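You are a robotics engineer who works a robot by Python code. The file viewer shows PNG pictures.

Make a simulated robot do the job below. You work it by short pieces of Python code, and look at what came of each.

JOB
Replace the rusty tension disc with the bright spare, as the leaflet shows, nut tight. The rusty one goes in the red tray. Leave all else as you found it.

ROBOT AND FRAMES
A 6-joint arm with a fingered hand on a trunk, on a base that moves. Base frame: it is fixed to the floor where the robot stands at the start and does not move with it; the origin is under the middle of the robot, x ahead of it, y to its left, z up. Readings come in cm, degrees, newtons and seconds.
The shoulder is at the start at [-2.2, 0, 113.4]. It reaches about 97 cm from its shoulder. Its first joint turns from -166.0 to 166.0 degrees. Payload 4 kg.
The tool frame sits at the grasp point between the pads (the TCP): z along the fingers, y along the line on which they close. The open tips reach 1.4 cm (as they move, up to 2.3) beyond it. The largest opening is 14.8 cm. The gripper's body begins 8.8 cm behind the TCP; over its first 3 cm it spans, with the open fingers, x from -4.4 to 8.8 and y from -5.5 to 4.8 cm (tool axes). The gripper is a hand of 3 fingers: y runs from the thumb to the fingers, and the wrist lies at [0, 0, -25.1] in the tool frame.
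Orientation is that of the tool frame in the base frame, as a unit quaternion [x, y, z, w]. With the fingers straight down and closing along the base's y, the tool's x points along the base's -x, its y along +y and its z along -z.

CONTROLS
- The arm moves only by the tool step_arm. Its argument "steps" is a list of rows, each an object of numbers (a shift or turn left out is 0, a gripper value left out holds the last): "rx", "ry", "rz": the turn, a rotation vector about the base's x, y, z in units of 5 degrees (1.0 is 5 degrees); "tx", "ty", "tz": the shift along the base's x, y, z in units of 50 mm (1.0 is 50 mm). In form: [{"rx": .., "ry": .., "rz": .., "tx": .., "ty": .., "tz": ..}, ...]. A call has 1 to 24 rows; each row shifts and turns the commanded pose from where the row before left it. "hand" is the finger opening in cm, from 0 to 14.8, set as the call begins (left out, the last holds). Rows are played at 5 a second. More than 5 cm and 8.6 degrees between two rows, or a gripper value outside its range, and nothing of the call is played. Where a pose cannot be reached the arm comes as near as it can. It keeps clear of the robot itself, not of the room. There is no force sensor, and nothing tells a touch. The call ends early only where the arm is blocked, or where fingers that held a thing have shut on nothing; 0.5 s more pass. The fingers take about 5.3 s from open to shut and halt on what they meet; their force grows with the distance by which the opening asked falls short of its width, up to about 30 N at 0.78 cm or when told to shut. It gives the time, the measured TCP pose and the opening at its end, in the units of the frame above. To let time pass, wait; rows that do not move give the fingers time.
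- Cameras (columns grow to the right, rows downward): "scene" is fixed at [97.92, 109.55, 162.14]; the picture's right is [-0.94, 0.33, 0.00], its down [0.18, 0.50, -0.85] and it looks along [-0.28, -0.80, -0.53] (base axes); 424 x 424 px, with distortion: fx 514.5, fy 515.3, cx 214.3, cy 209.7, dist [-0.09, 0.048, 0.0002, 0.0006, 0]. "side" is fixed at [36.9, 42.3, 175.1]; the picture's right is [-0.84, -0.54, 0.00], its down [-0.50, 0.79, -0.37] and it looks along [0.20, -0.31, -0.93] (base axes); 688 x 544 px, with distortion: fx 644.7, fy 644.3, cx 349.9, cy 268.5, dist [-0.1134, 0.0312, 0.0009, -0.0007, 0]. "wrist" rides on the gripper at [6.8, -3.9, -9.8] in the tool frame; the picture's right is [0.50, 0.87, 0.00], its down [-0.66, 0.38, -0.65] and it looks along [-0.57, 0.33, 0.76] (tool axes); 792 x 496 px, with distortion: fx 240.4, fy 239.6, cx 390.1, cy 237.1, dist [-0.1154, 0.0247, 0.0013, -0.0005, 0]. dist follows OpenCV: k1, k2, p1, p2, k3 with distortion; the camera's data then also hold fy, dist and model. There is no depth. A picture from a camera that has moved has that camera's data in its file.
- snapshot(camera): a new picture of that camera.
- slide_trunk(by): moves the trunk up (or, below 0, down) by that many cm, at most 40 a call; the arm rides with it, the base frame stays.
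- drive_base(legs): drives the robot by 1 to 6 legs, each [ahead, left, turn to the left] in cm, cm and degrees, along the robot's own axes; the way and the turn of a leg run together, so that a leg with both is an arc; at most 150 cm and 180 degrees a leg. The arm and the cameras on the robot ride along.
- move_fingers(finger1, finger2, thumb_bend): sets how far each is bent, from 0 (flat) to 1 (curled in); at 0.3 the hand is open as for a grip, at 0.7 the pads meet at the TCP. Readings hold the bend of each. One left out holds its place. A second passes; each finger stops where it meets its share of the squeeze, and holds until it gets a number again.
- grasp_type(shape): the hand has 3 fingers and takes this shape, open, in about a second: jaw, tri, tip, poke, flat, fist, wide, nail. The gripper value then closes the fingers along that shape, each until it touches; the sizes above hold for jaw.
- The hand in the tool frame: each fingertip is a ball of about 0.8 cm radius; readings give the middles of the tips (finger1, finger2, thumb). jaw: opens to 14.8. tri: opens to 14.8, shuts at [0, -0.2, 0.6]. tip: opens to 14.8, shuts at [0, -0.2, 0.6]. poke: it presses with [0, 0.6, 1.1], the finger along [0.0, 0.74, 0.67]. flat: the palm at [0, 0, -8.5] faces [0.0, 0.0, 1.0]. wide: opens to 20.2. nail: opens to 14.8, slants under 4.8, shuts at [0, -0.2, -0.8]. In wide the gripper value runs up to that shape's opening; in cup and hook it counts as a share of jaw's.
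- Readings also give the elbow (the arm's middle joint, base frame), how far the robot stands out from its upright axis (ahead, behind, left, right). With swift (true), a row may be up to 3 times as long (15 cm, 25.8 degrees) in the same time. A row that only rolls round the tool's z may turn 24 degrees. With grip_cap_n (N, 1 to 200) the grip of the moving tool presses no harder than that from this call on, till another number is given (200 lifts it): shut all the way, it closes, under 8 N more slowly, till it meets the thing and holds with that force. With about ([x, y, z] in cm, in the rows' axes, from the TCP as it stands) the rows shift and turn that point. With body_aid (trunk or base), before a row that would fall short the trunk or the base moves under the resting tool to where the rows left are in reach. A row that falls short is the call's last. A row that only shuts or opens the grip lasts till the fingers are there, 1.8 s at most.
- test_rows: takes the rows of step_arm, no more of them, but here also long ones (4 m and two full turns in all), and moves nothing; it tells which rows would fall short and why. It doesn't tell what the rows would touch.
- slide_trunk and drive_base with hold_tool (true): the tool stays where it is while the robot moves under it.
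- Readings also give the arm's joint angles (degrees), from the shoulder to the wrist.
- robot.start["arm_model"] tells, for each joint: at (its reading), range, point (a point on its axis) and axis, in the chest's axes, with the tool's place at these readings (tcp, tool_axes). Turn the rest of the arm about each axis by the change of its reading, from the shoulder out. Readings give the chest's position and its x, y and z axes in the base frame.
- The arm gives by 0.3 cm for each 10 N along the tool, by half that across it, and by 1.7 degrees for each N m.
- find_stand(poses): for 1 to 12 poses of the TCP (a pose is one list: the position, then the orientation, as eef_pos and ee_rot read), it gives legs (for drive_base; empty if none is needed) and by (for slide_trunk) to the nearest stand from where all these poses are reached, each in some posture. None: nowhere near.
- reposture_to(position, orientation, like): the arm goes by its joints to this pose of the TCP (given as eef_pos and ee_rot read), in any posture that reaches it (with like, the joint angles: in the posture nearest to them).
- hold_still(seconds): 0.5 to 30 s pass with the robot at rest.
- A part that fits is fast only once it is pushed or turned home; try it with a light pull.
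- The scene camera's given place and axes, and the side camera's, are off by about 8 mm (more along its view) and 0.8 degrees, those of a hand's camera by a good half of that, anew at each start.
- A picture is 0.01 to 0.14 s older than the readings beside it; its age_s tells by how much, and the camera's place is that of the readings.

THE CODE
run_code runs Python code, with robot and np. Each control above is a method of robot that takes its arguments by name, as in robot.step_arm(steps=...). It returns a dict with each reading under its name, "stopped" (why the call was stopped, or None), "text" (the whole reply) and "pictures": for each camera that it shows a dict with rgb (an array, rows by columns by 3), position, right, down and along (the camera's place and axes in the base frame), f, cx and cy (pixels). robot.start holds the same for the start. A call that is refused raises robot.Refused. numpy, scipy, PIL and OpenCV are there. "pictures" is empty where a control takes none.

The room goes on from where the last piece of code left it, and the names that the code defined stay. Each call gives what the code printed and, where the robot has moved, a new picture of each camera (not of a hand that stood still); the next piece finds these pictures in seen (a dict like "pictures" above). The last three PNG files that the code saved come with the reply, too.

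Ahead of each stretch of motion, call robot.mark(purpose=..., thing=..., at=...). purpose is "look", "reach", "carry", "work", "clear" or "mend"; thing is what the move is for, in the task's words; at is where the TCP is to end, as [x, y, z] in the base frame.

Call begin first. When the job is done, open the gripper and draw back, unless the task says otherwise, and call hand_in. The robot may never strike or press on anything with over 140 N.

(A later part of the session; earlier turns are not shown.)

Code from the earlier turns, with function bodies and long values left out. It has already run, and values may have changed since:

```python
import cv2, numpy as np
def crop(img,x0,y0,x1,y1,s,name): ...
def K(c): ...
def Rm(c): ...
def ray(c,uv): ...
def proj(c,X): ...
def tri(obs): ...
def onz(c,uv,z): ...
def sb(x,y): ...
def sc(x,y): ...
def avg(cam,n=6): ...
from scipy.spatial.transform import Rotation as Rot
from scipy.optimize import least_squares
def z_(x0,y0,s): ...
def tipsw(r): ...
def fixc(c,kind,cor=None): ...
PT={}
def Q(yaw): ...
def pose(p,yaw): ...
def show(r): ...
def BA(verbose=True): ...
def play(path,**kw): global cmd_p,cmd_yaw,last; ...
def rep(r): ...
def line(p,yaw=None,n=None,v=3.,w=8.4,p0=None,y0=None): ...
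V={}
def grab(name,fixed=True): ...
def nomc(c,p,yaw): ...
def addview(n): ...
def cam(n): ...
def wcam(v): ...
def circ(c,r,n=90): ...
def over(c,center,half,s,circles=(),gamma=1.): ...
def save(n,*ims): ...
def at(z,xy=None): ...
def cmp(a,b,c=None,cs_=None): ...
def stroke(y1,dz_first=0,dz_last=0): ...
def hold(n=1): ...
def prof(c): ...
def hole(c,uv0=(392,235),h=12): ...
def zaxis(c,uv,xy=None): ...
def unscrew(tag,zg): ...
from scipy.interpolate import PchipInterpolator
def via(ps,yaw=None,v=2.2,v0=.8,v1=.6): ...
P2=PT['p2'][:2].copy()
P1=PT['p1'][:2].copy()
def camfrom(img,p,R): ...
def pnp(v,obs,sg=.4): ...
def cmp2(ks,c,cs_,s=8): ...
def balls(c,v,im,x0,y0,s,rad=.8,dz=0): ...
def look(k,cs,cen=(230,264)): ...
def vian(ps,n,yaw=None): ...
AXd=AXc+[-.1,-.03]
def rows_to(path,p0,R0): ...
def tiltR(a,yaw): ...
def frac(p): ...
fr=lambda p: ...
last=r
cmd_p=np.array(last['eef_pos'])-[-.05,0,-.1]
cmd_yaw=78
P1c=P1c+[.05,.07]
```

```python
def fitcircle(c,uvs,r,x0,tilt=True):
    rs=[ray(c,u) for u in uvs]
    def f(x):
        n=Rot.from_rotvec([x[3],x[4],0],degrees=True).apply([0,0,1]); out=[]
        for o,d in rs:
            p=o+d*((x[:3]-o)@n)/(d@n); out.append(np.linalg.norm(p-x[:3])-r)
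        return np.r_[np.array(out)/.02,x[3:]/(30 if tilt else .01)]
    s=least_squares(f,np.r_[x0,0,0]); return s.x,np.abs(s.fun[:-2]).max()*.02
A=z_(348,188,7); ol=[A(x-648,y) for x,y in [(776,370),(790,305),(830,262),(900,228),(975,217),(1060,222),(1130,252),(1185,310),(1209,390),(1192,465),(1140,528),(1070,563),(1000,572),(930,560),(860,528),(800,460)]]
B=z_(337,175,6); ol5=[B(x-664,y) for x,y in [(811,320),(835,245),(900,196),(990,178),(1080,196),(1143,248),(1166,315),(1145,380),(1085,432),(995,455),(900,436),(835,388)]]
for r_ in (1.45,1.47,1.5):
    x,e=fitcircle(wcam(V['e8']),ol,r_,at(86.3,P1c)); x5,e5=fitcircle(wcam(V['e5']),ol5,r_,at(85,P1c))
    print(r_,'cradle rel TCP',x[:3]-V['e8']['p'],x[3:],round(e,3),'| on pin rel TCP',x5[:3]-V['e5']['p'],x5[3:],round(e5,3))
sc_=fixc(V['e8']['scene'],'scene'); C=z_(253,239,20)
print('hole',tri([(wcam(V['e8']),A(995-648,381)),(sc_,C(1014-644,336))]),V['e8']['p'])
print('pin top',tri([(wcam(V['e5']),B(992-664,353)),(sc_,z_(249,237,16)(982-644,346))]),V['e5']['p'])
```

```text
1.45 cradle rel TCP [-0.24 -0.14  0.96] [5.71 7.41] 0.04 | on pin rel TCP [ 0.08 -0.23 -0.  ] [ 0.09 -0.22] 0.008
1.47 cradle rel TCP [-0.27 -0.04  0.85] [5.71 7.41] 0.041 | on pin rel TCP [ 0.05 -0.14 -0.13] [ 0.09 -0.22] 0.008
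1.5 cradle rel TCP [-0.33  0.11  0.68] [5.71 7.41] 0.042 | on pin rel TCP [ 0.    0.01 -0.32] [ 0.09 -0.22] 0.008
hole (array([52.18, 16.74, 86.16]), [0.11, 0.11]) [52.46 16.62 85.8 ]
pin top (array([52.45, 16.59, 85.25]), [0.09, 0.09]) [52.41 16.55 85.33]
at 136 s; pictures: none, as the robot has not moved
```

```python
AXe=np.array([65.17,21.48])
robot.mark(purpose='carry',thing='bright spare',at=at(88.5,AXd).tolist())
def vias(ps,n,yaw=None):
    ps=np.vstack([cmd_p]+[np.array(p,float) for p in ps]); s=np.r_[0,np.cumsum(np.linalg.norm(np.diff(ps,axis=0),axis=1))]
    f=PchipInterpolator(s,ps); yaw=cmd_yaw if yaw is None else yaw
    t=np.arange(1,n+1)/n; a_=.12*t+.88*(1-np.cos(np.pi*t))/2
    return [(f(a*s[-1]),cmd_yaw+(yaw-cmd_yaw)*a) for a in a_]
play(vias([at(87.6,P1c),[55,17.6,92],[62.5,20.6,94.6],at(93.7,AXe),at(92.1,AXe)],24)); grab('e9')
save('a.png',*[over(wcam(V[k]),(394,222),(46,60),7,[],.9) for k in ('e8','e9')])
save('b.png',over(fixc(V['e9']['scene'],'scene'),at(91.5),16,20,[(at(91.6),.25),(at(92.7),1.5)],.7),over(fixc(V['e9']['side'],'side'),at(91.5),20,16,[(at(91.6),.25),(at(92.7),1.5)],.7))
```

```text
t 141.3 cmd [65.17 21.48 92.1 ] 78.0 err [-0.07 -0.02 -0.06] [-0.02 -0.16 -0.09] gap 1.59 tips [[1.3, 0.81, 0.67], [-1.45, 0.91, 0.65], [0.04, -1.55, 0.55]] j [4.2, 38.9, 0.0, 84.3, 0.7, 49.5, -157.9] 
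origin 348 162 7
origin 348 162 7
origin 214 243 20
origin 237 251 16
at 141 s; pictures: scene, wrist, side, a.png, b.png
```

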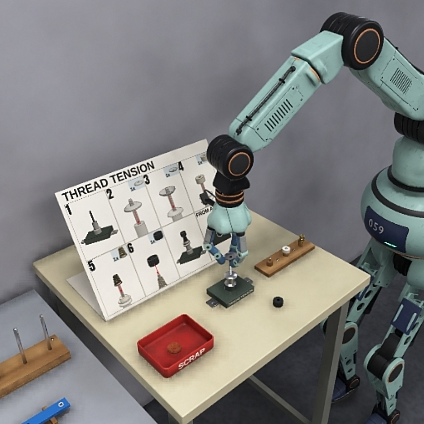

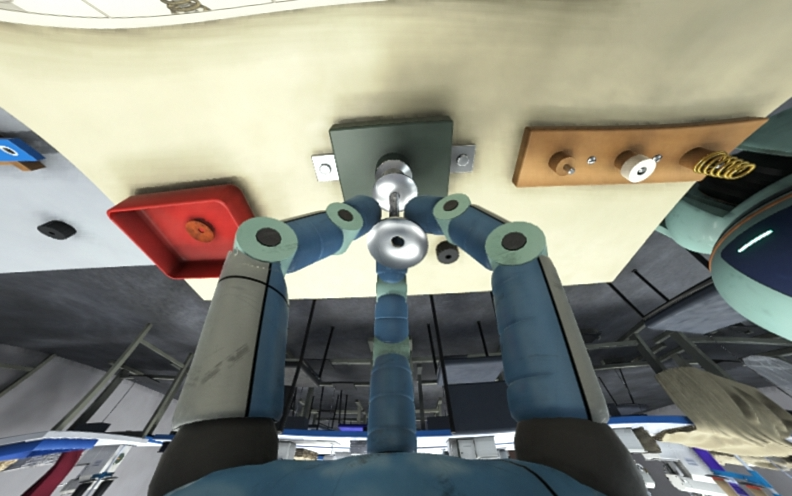

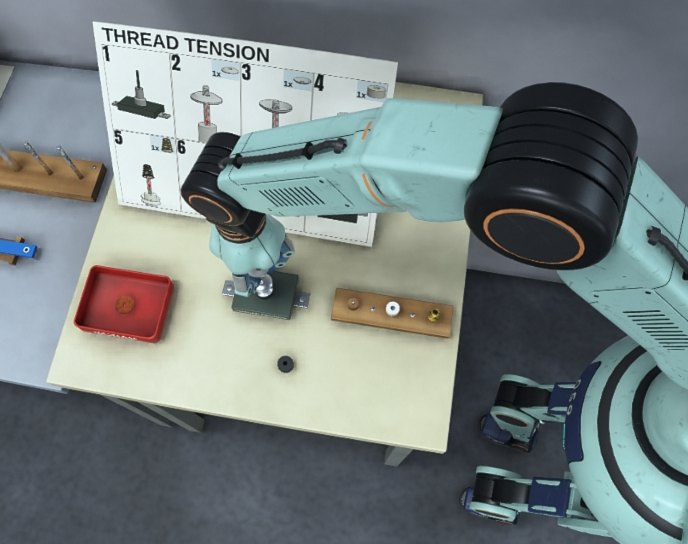

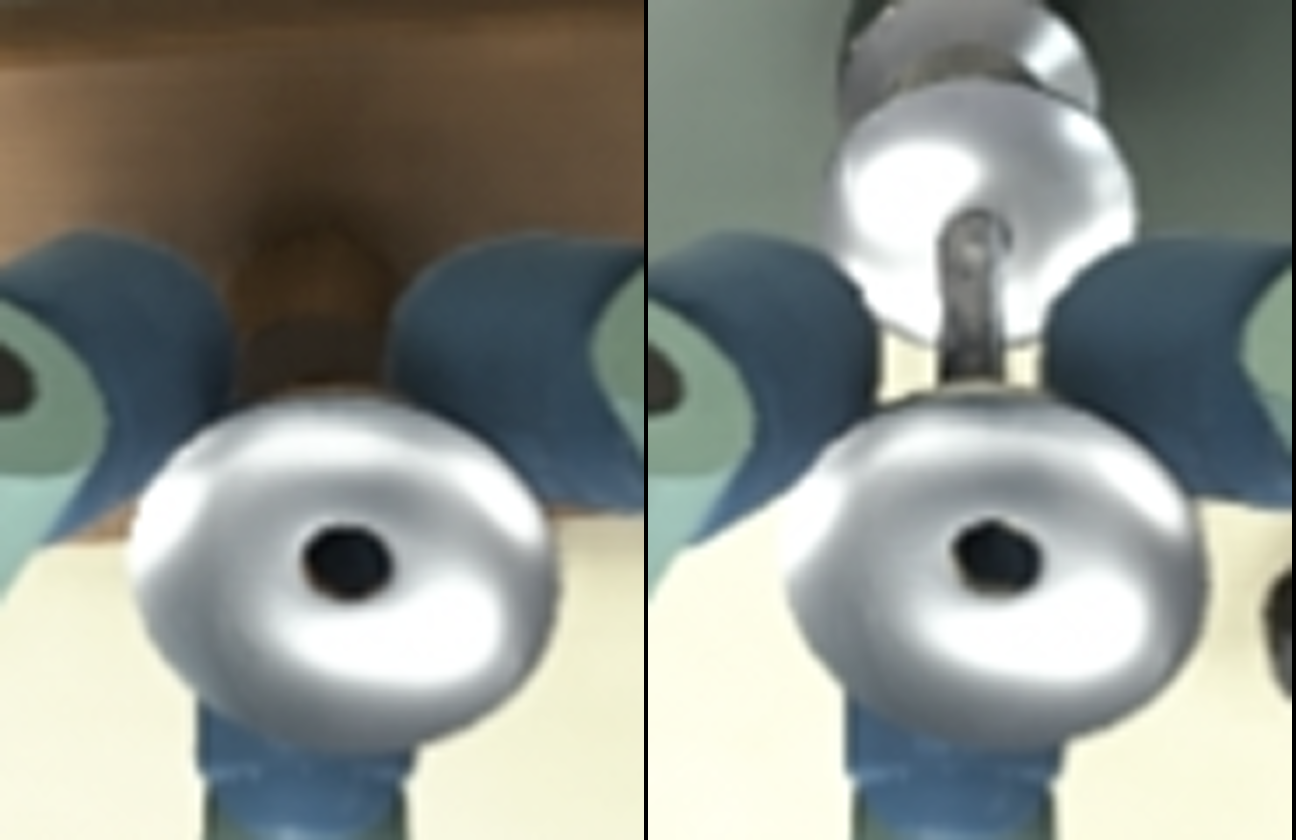

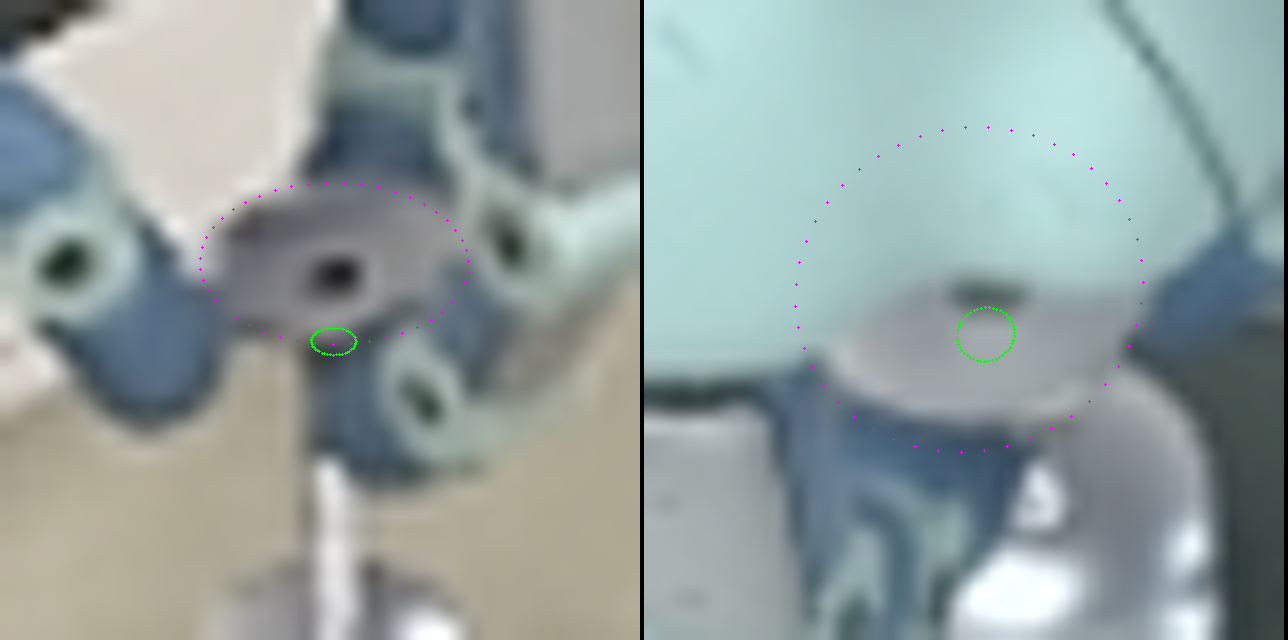

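```python
def edge_fit(v,c0):
    """hand pose from the plate's top edges and the stud's sides is approximated by template tracking against a reference view"""
    pass
def track(ref,v,X,h=7):
    cr,cv_=wcam(ref),wcam(v); u0=proj(cr,X)[0]; u1=proj(cv_,X)[0]
    g=lambda im: cv2.cvtColor(im,cv2.COLOR_RGB2GRAY).astype(np.float32)
    s=8; T=cv2.resize(cv2.getRectSubPix(g(ref['wrist']['rgb']),(2*h+1,2*h+1),tuple(map(float,u0))),None,fx=s,fy=s,interpolation=cv2.INTER_CUBIC)
    I=cv2.resize(cv2.getRectSubPix(g(v['wrist']['rgb']),(2*h+11,2*h+11),tuple(map(float,u1))),None,fx=s,fy=s,interpolation=cv2.INTER_CUBIC)
    m=cv2.matchTemplate(I,T,cv2.TM_CCOEFF_NORMED); _,q,_,l=cv2.minMaxLoc(m)
    return u1+np.array(l)/s-5,q
def relpose(k,ref='d3',names=('gc2','gc4','b1','b2','rc1','rc2','T1','T2','s1')):
    obs=[]
    for n in names:
        u,q=track(V[ref],V[k],PT[n])
        if q>.9: obs.append((n,u))
    print([o[0] for o in obs]); return pnp(V[k],obs)
c,x=relpose('e9')
# stud in the reference view d3 (top face centre), and the same in scene/side
ST=onz(wcam(V['d3']),z_(337,160,6)(999-664,421),91.7); print('stud top, ref frame',ST, 'base',onz(wcam(V['d3']),z_(337,160,6)(997-664,195),87.85))
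A=z_(348,162,7); hw=A(997-648,558)
sc_=fixc(V['e9']['scene'],'scene'); sd_=fixc(V['e9']['side'],'side')
hs=z_(214,243,20)(338,274); hd=z_(237,251,16)(988-644,272)
print('w+scene',tri([(c,hw),(sc_,hs)]),'w+side',tri([(c,hw),(sd_,hd)]),'scene+side',tri([(sc_,hs),(sd_,hd)]))
print('stud: w+scene',tri([(wcam(V['d3']),z_(337,160,6)(999-664,421)),(sc_,z_(214,243,20)(333,341))]),'w+side',tri([(wcam(V['d3']),z_(337,160,6)(999-664,421)),(sd_,z_(237,251,16)(340,332))]))
print('stud now',zaxis(c,A(972-648,360)),zaxis(c,A(972-648,260)))
ol9=[A(x-648,y) for x,y in [(778,550),(830,442),(900,408),(975,397),(1060,401),(1130,430),(1187,490),(1211,570),(1194,642),(1142,705),(1070,741),(1000,750),(930,738),(860,705),(800,634)]]
print(fitcircle(c,ol9,1.5,at(92.7)))
B=z_(337,160,6); print('rusty on stud in d3',fitcircle(wcam(V['d3']),[B(x-664,y) for x,y in [(836,410),(850,465),(890,512),(930,535),(1080,538),(1130,510),(1168,460),(1180,410),(1110,302),(1060,277),(1005,270),(950,280),(900,308)]],1.5,at(91.7)))
```

```text
['gc2', 'gc4', 'b1', 'b2', 'rc1', 'rc2', 'T1']
dp,drot [-0.12 -0.06 -0.07 -0.2  -0.18  0.08] sd [0.03 0.06 0.04 0.32 0.13 0.08] res [-0.07  0.25  0.14  0.28  0.1  -0.13 -0.14 -0.28  0.05 -0.17  0.04 -0.12 -0.1   0.09]
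stud top, ref frame [64.77 21.65 91.7 ] base [64.75 21.68 87.85]
w+scene (array([64.72, 21.5 , 92.43]), [0.04, 0.04]) w+side (array([64.78, 21.38, 92.63]), [0.05, 0.05]) scene+side (array([64.82, 21.42, 92.43]), [0.09, 0.09])
stud: w+scene (array([64.82, 21.67, 91.65]), [0.06, 0.06]) w+side (array([64.8 , 21.64, 91.74]), [0.04, 0.04])
stud now [64.8  21.61 89.92] [64.78 21.6  88.35]
(array([64.68, 21.56, 92.63,  5.88,  6.71]), np.float64(0.04232670142122208))
rusty on stud in d3 (array([64.59, 21.9 , 91.34,  3.22,  1.62]), np.float64(0.029845703887517727))
at 141 s; pictures: none, as the robot has not moved
```

```python
AXe=AXe+[.09,.17]
play(line(at(91.62,AXe),n=3)); grab('e10')
c,x=relpose('e10')
save('a.png',*[over(cc,(394,225),(36,46),9,[(at(91.7,ST),.2),(at(90.,ST),.3)],.9) for cc in (relpose('e9')[0],c)])
save('b.png',over(fixc(V['e10']['scene'],'scene'),at(91.5),16,20,[(at(91.6),.25),(at(92.2),1.5)],.7),over(fixc(V['e10']['side'],'side'),at(91.5),20,16,[(at(91.6),.25),(at(92.2),1.5)],.7))
```

```text
t 142.1 cmd [65.26 21.65 91.62] 78.0 err [ 0.02 -0.01 -0.16] [-0.02 -0.16 -0.02] gap 1.59 tips [[1.3, 0.81, 0.67], [-1.45, 0.91, 0.65], [0.04, -1.55, 0.55]] j [3.9, 39.6, 0.0, 83.9, 0.7, 49.3, -157.7] 
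['gc2', 'gc4', 'b1', 'b2', 'rc1', 'rc2', 'T1']
dp,drot [-0.06  0.01 -0.06 -0.26 -0.16  0.19] sd [0.03 0.05 0.04 0.32 0.12 0.07] res [ 0.01 -0.03 -0.03  0.02  0.05  0.   -0.05 -0.17 -0.24 -0.06  0.18  0.34  0.09 -0.15]
['gc2', 'gc4', 'b1', 'b2', 'rc1', 'rc2', 'T1']
dp,drot [-0.12 -0.06 -0.07 -0.2  -0.18  0.08] sd [0.03 0.06 0.04 0.32 0.13 0.08] res [-0.07  0.25  0.14  0.28  0.1  -0.13 -0.14 -0.28  0.05 -0.17  0.04 -0.12 -0.1   0.09]
origin 358 179 9
origin 358 179 9
origin 214 243 20
origin 237 251 16
at 142 s; pictures: scene, wrist, side, a.png, b.png
```

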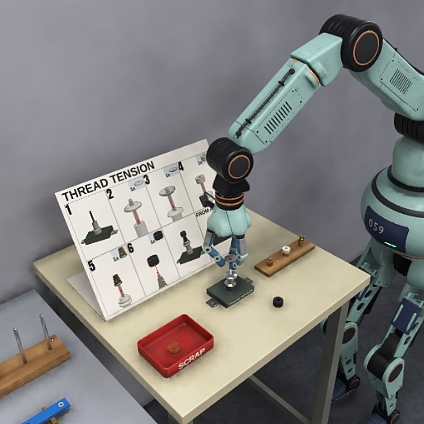

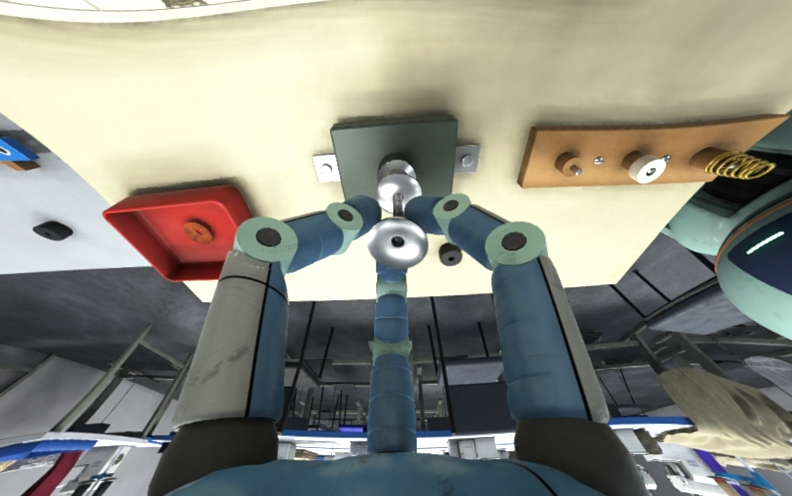

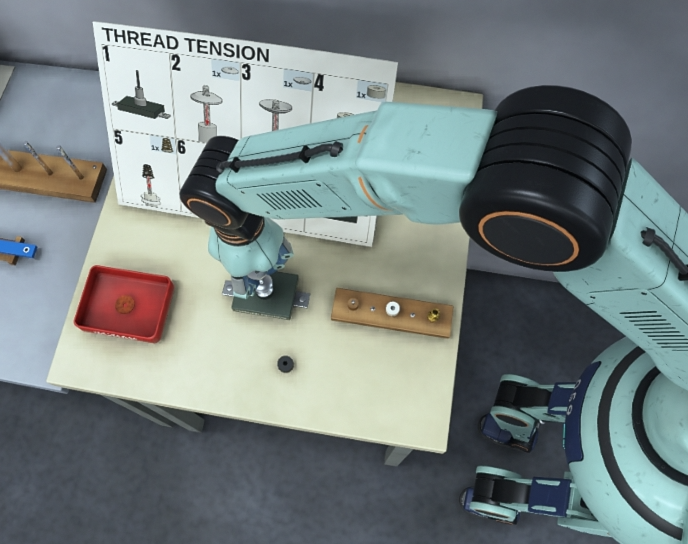

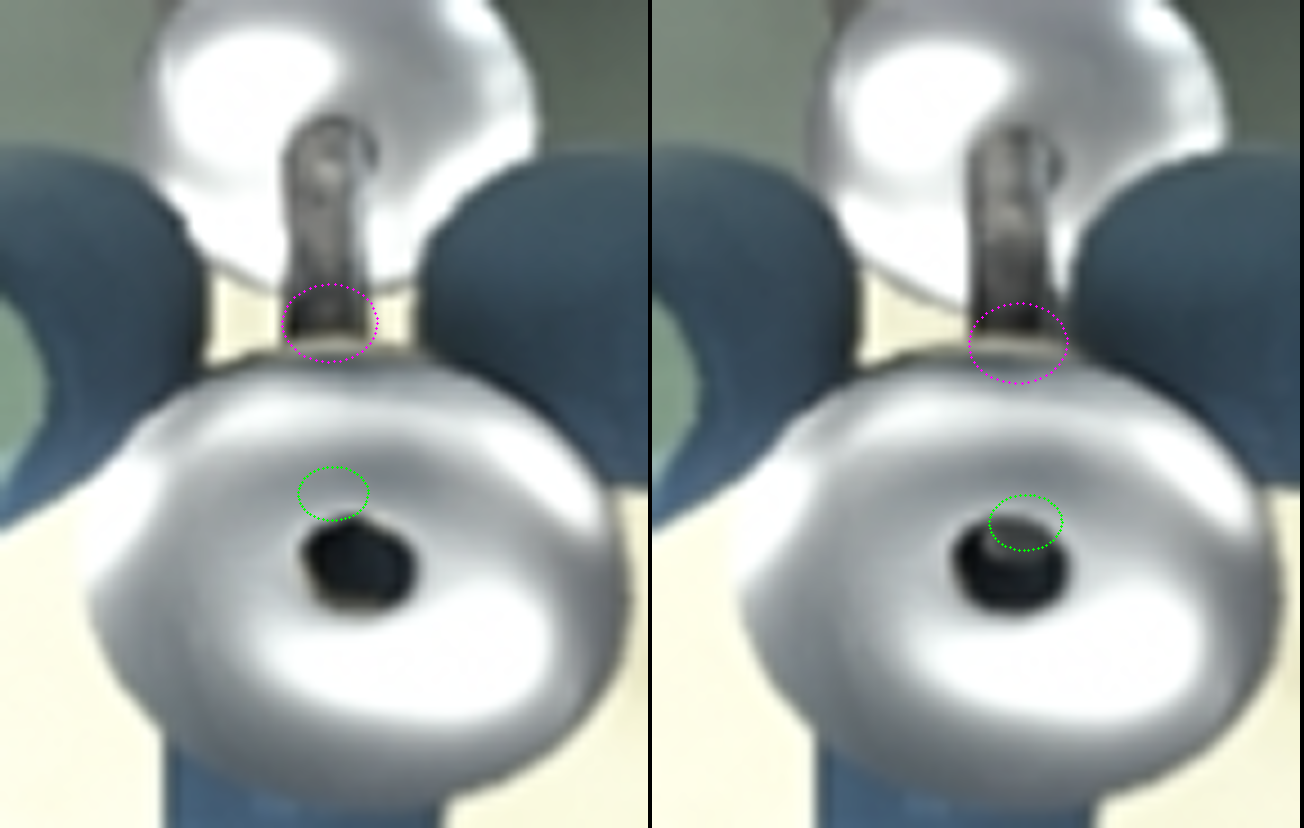

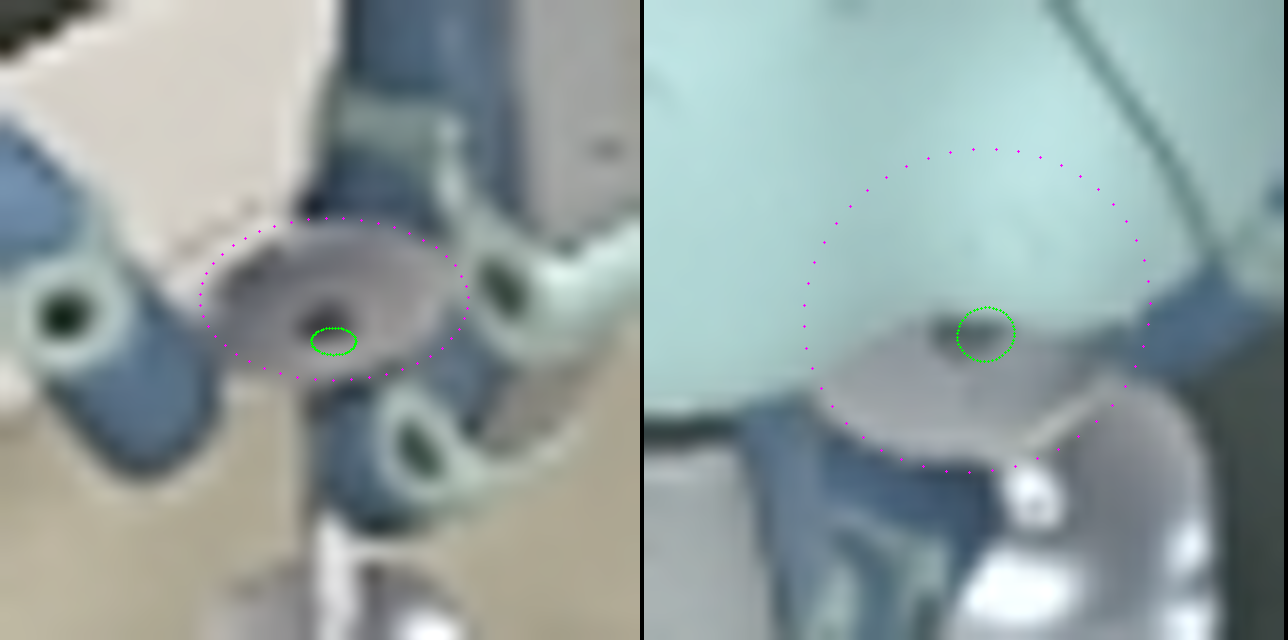

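```python
AXe=AXe+[-.04,-.01]
play(line(at(90.7,AXe),n=4)); grab('e11')
save('a.png',*[over(wcam(V[k]),(394,228),(36,46),9,[],.9) for k in ('e10','e11')])
save('b.png',over(fixc(V['e11']['scene'],'scene'),at(91.5),16,20,[],.7),over(fixc(V['e11']['side'],'side'),at(91.5),20,16,[],.7))
```

```text
t 143.2 cmd [65.22 21.64 90.7 ] 78.0 err [-0.05 -0.05 -0.14] [-0.02 -0.16 -0.09] gap 1.59 tips [[1.3, 0.81, 0.67], [-1.45, 0.91, 0.65], [0.04, -1.55, 0.55]] j [4.0, 40.4, 0.0, 84.1, 0.7, 48.2, -157.8] 
origin 358 182 9
origin 358 182 9
origin 214 243 20
origin 237 251 16
at 143 s; pictures: scene, wrist, side, a.png, b.png
```

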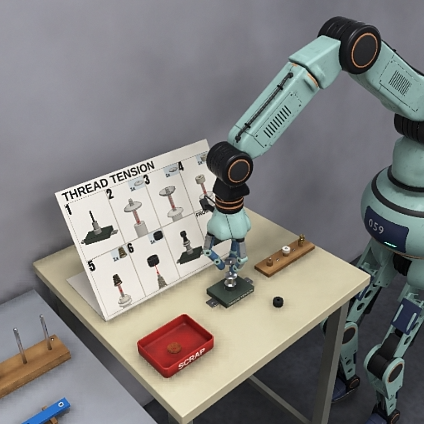

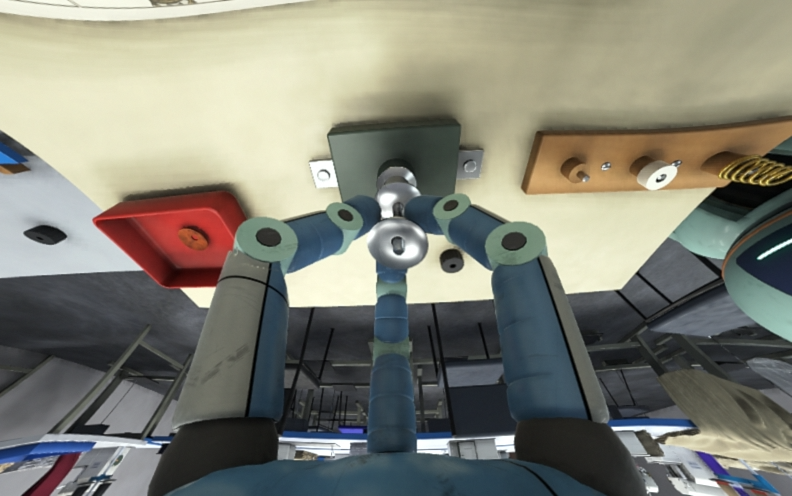

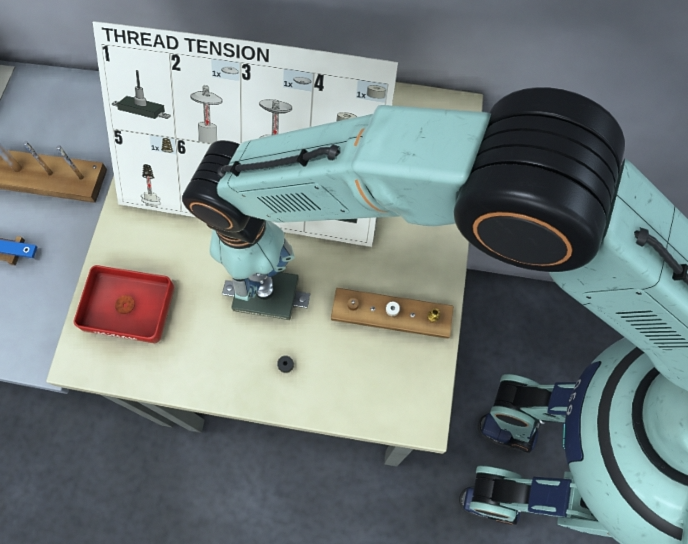

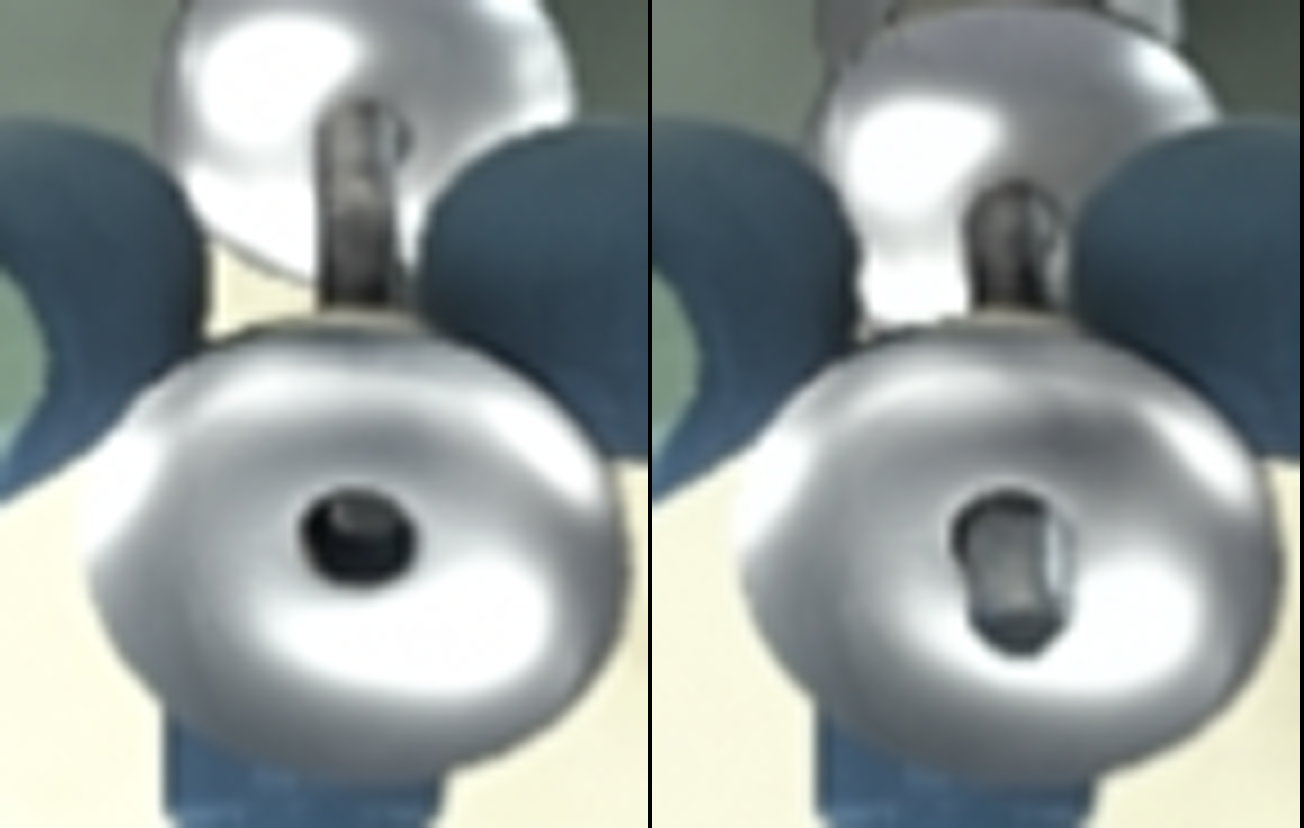

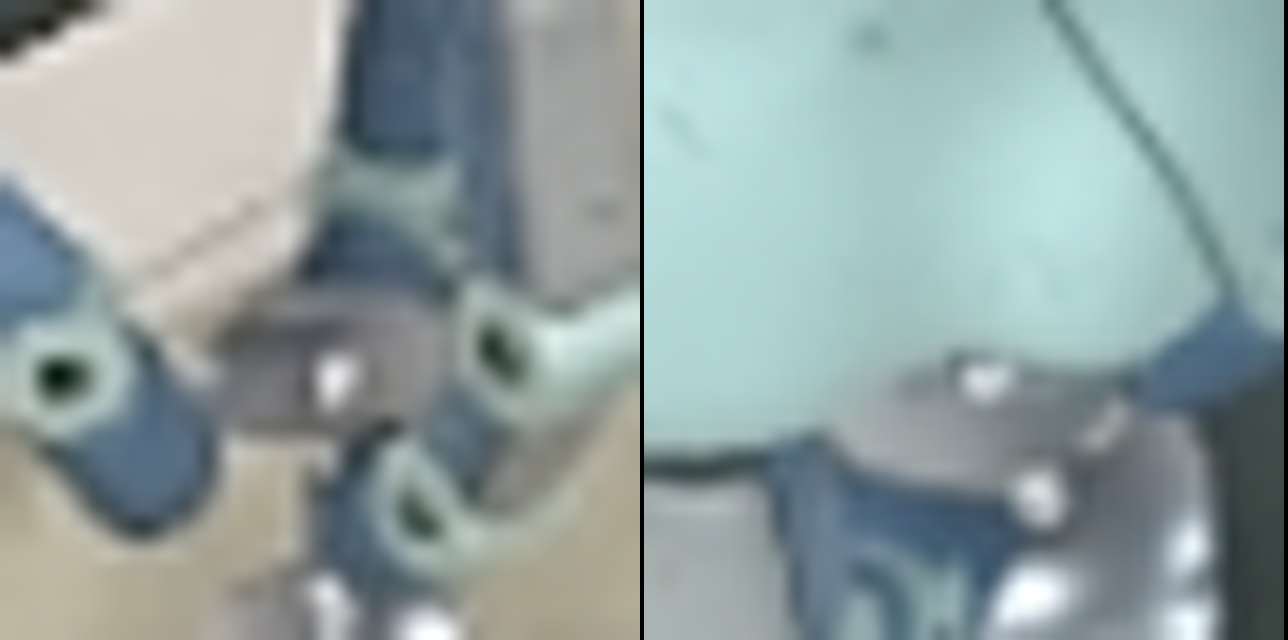

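```python
AXf=np.array([64.92,21.65])
robot.mark(purpose='carry',thing='bright spare',at=at(89.3,AXf).tolist())
play(line(at(89.3,AXf+[.08,0]),n=4))
robot.mark(purpose='clear',thing='bright spare',at=at(93.6,AXf).tolist())
play(line(at(89.0,AXf),n=4),hand=3.8); grab('e12')
save('a.png',*[over(wcam(V[k]),(392,222),(46,50),7,[(at(88.2),1.5),(at(87.3),1.5)],.9) for k in ('d1','e12')])
save('b.png',*[over(fixc(V[k]['scene'],'scene'),at(89),16,20,[],.7) for k in ('d1','e12')])
```

```text
t 144.3 cmd [65.   21.65 89.3 ] 78.0 err [-0.09 -0.02 -0.05] [-0.11 -0.23 -0.09] gap 1.59 tips [[1.3, 0.81, 0.67], [-1.45, 0.91, 0.65], [0.04, -1.55, 0.55]] j [4.0, 41.4, 0.0, 84.9, 0.7, 46.4, -157.8] 
t 145.8 cmd [64.92 21.65 89.  ] 78.0 err [-0.03 -0.11 -0.03] [-0.02 -0.16 -0.09] gap 3.84 tips [[2.27, 1.3, 0.67], [-2.41, 1.44, 0.6], [-0.06, -2.66, 0.53]] j [3.9, 41.6, 0.0, 85.1, 0.7, 46.0, -157.7] 
origin 346 172 7
origin 346 172 7
origin 214 252 20
origin 214 252 20
at 146 s; pictures: scene, wrist, side, a.png, b.png
```

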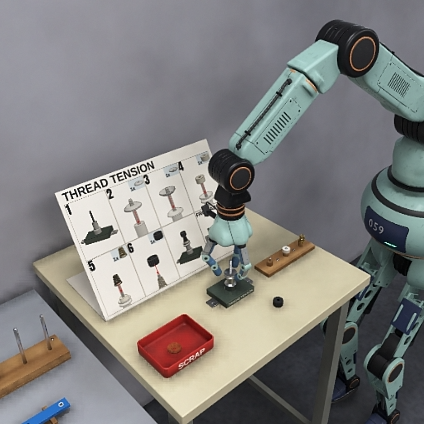

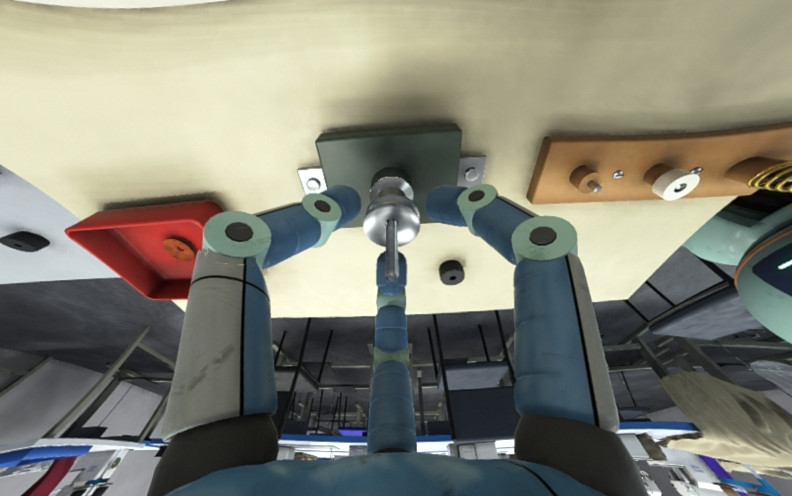

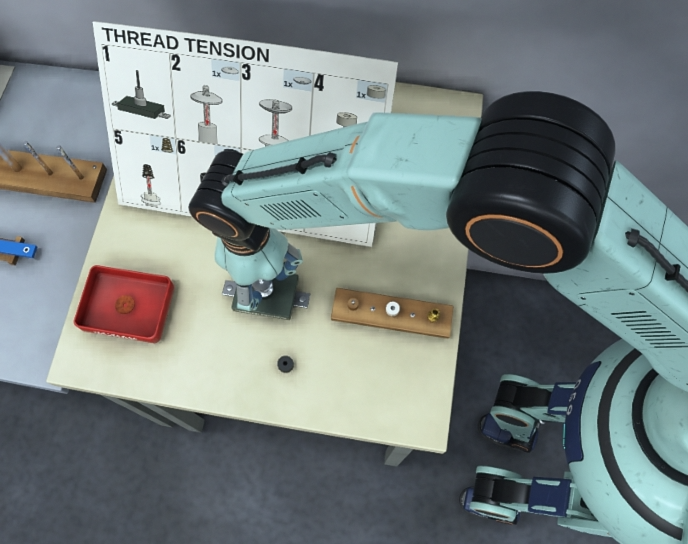

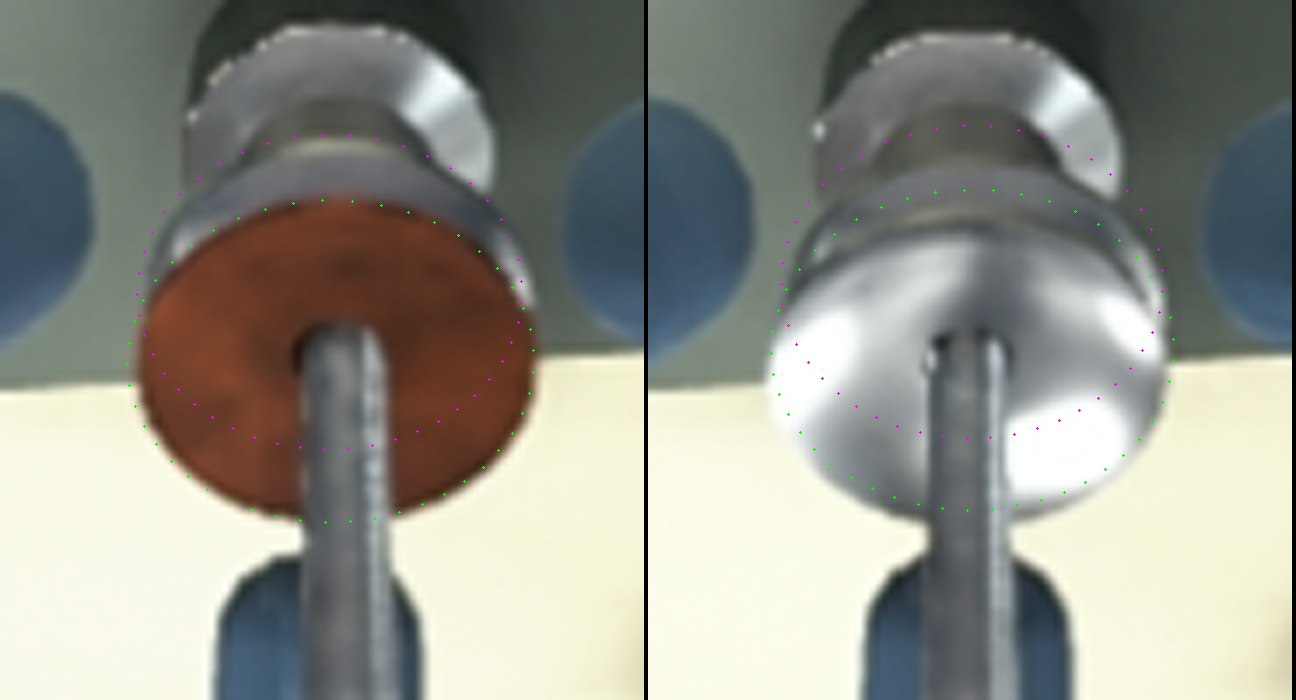

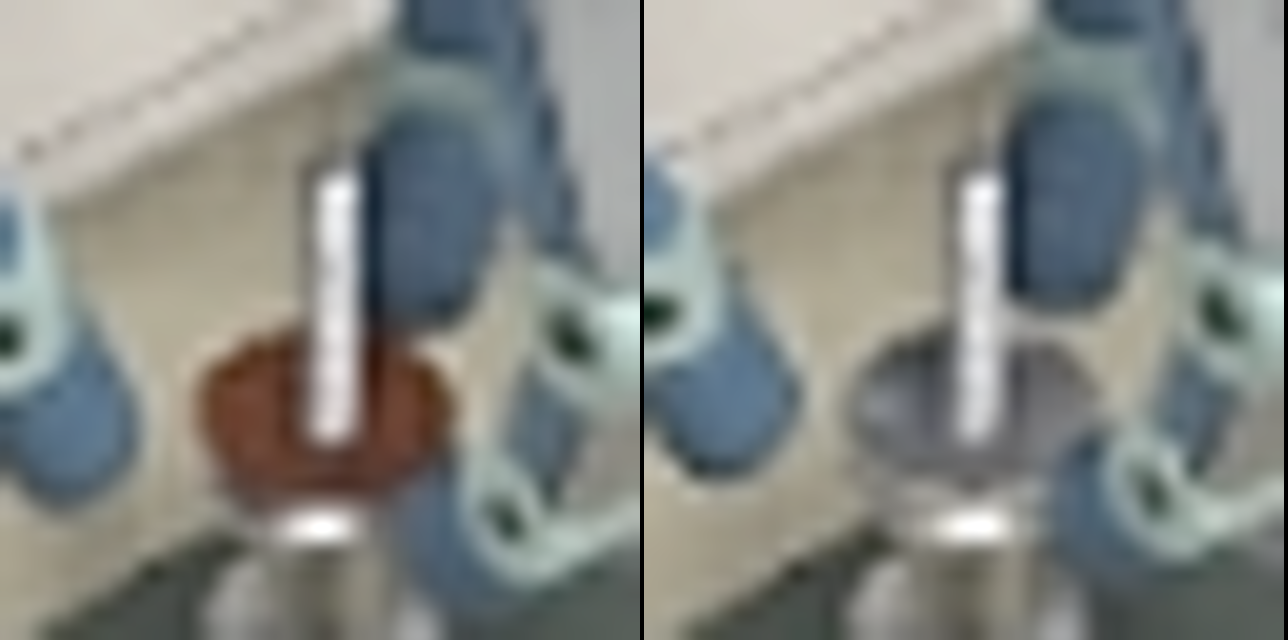

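```python
P2d=np.array([46.93,14.26])
robot.mark(purpose='reach',thing='spacer',at=at(85.45,P2d).tolist())
play(via([at(93.5,AXf),[62,20.4,94.2],[49,15.1,89.8],at(87.3,P2d),at(85.45,P2d)],v=2.8,v0=1.2,v1=.7),hand=3.3); grab('f1')
cs=[(at(85.2,P2d),1.0),(at(84.4,P2d),1.0),(at(85.2,P2d),.35),(at(83.2,P2d),.75)]
look('f1',cs,(286,247))
```

```text
t 148.9 cmd [46.93 14.26 85.45] 78.0 err [-0.04  0.09  0.09] [-0.02 -0.16 -0.02] gap 3.27 tips [[2.16, 1.23, 0.52], [-2.14, 1.2, 0.64], [-0.03, -2.57, 0.62]] j [9.4, 27.7, 0.0, 126.2, 3.7, 18.9, -166.2] 
origin 326 165 5
origin 258 219 12
at 149 s; pictures: scene, wrist, side, a.png
```

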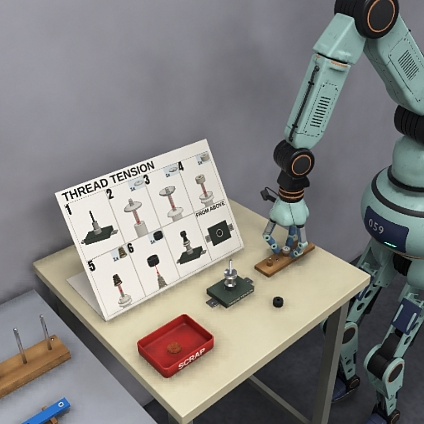

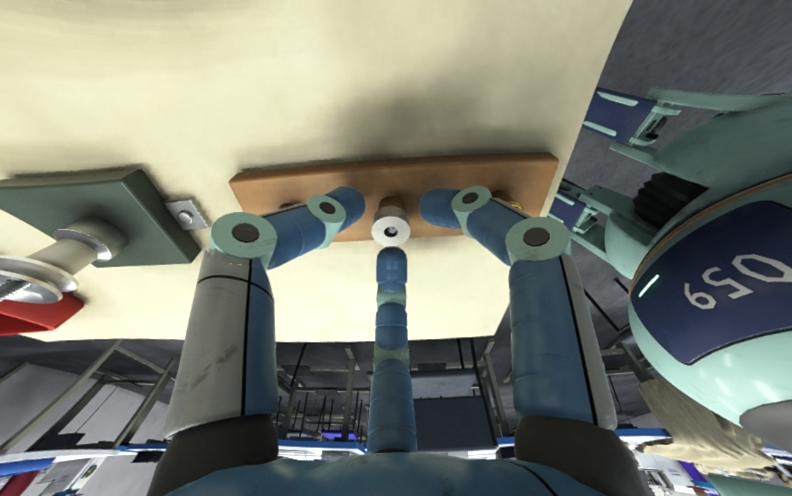

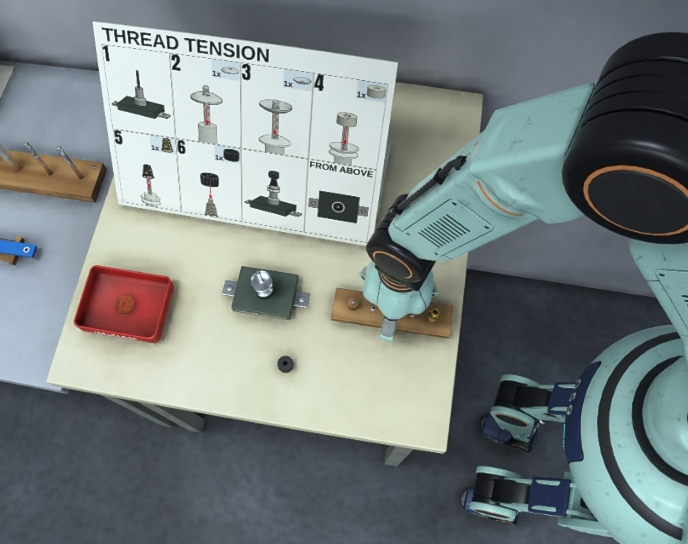

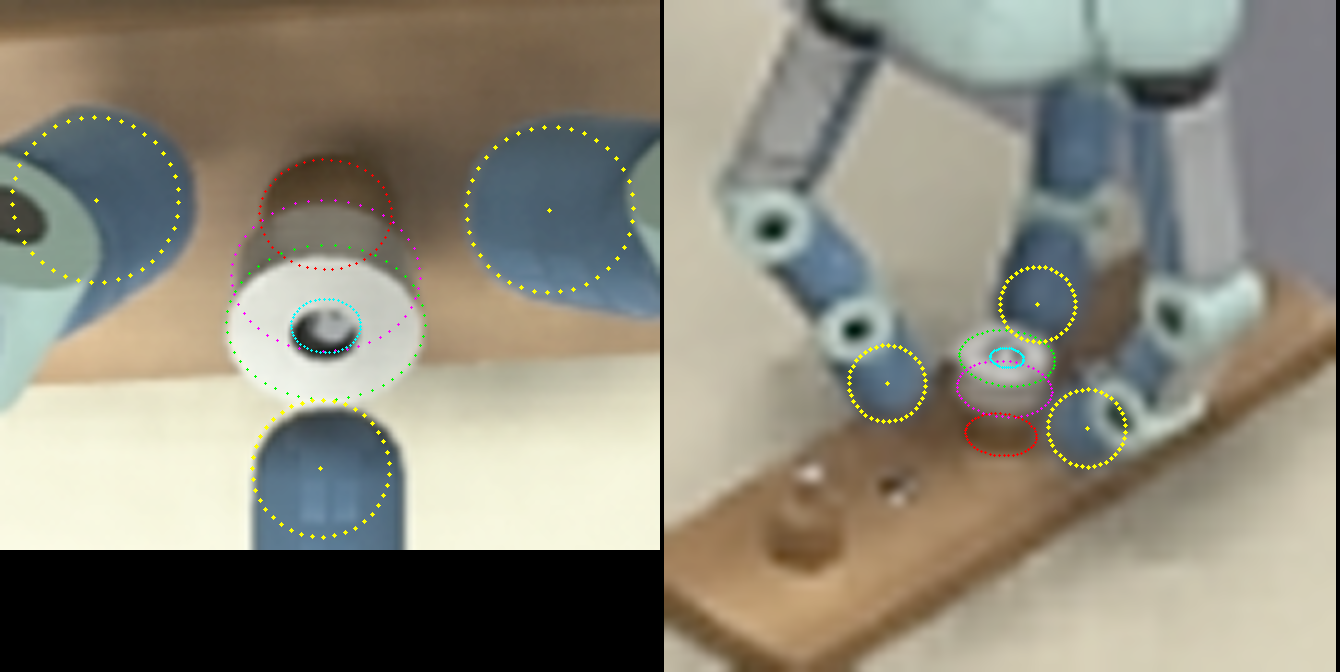

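```python
play(hold(),hand=0,grip_cap_n=5); grab('f2')
robot.mark(purpose='carry',thing='spacer',at=at(89.8,AXf).tolist())
ok=lambda lo,hi: (not last['stopped']) and lo<last['finger_gap']<hi
if ok(1.4,2.1):
    play(line(at(86.0,P2d),n=2)); grab('f3')
save('a.png',*[over(wcam(V[k]),(392,222),(40,45),8,[],.8) for k in ('f2','f3')])
save('b.png',*[over(fixc(V[k]['scene'],'scene'),at(85.5,P2),16,20,[],.7) for k in ('f2','f3')])
```

```text
t 150.2 cmd [46.93 14.26 85.45] 78.0 err [-0.04  0.09  0.12] [-0.11 -0.23 -0.02] gap 1.46 tips [[1.3, 0.87, 0.64], [-1.38, 0.82, 0.5], [0.01, -1.52, 0.6]] j [9.4, 27.7, 0.0, 126.3, 3.7, 18.9, -166.2] 
t 150.9 cmd [46.93 14.26 86.  ] 78.0 err [0.11 0.04 0.03] [-0.11 -0.23 -0.02] gap 1.48 tips [[1.3, 0.87, 0.64], [-1.38, 0.82, 0.5], [0.01, -1.52, 0.6]] j [9.5, 26.9, 0.0, 126.1, 3.6, 19.7, -166.2] 
origin 352 177 8
origin 352 177 8
origin 269 231 20
origin 269 231 20
at 151 s; pictures: scene, wrist, side, a.png, b.png
```

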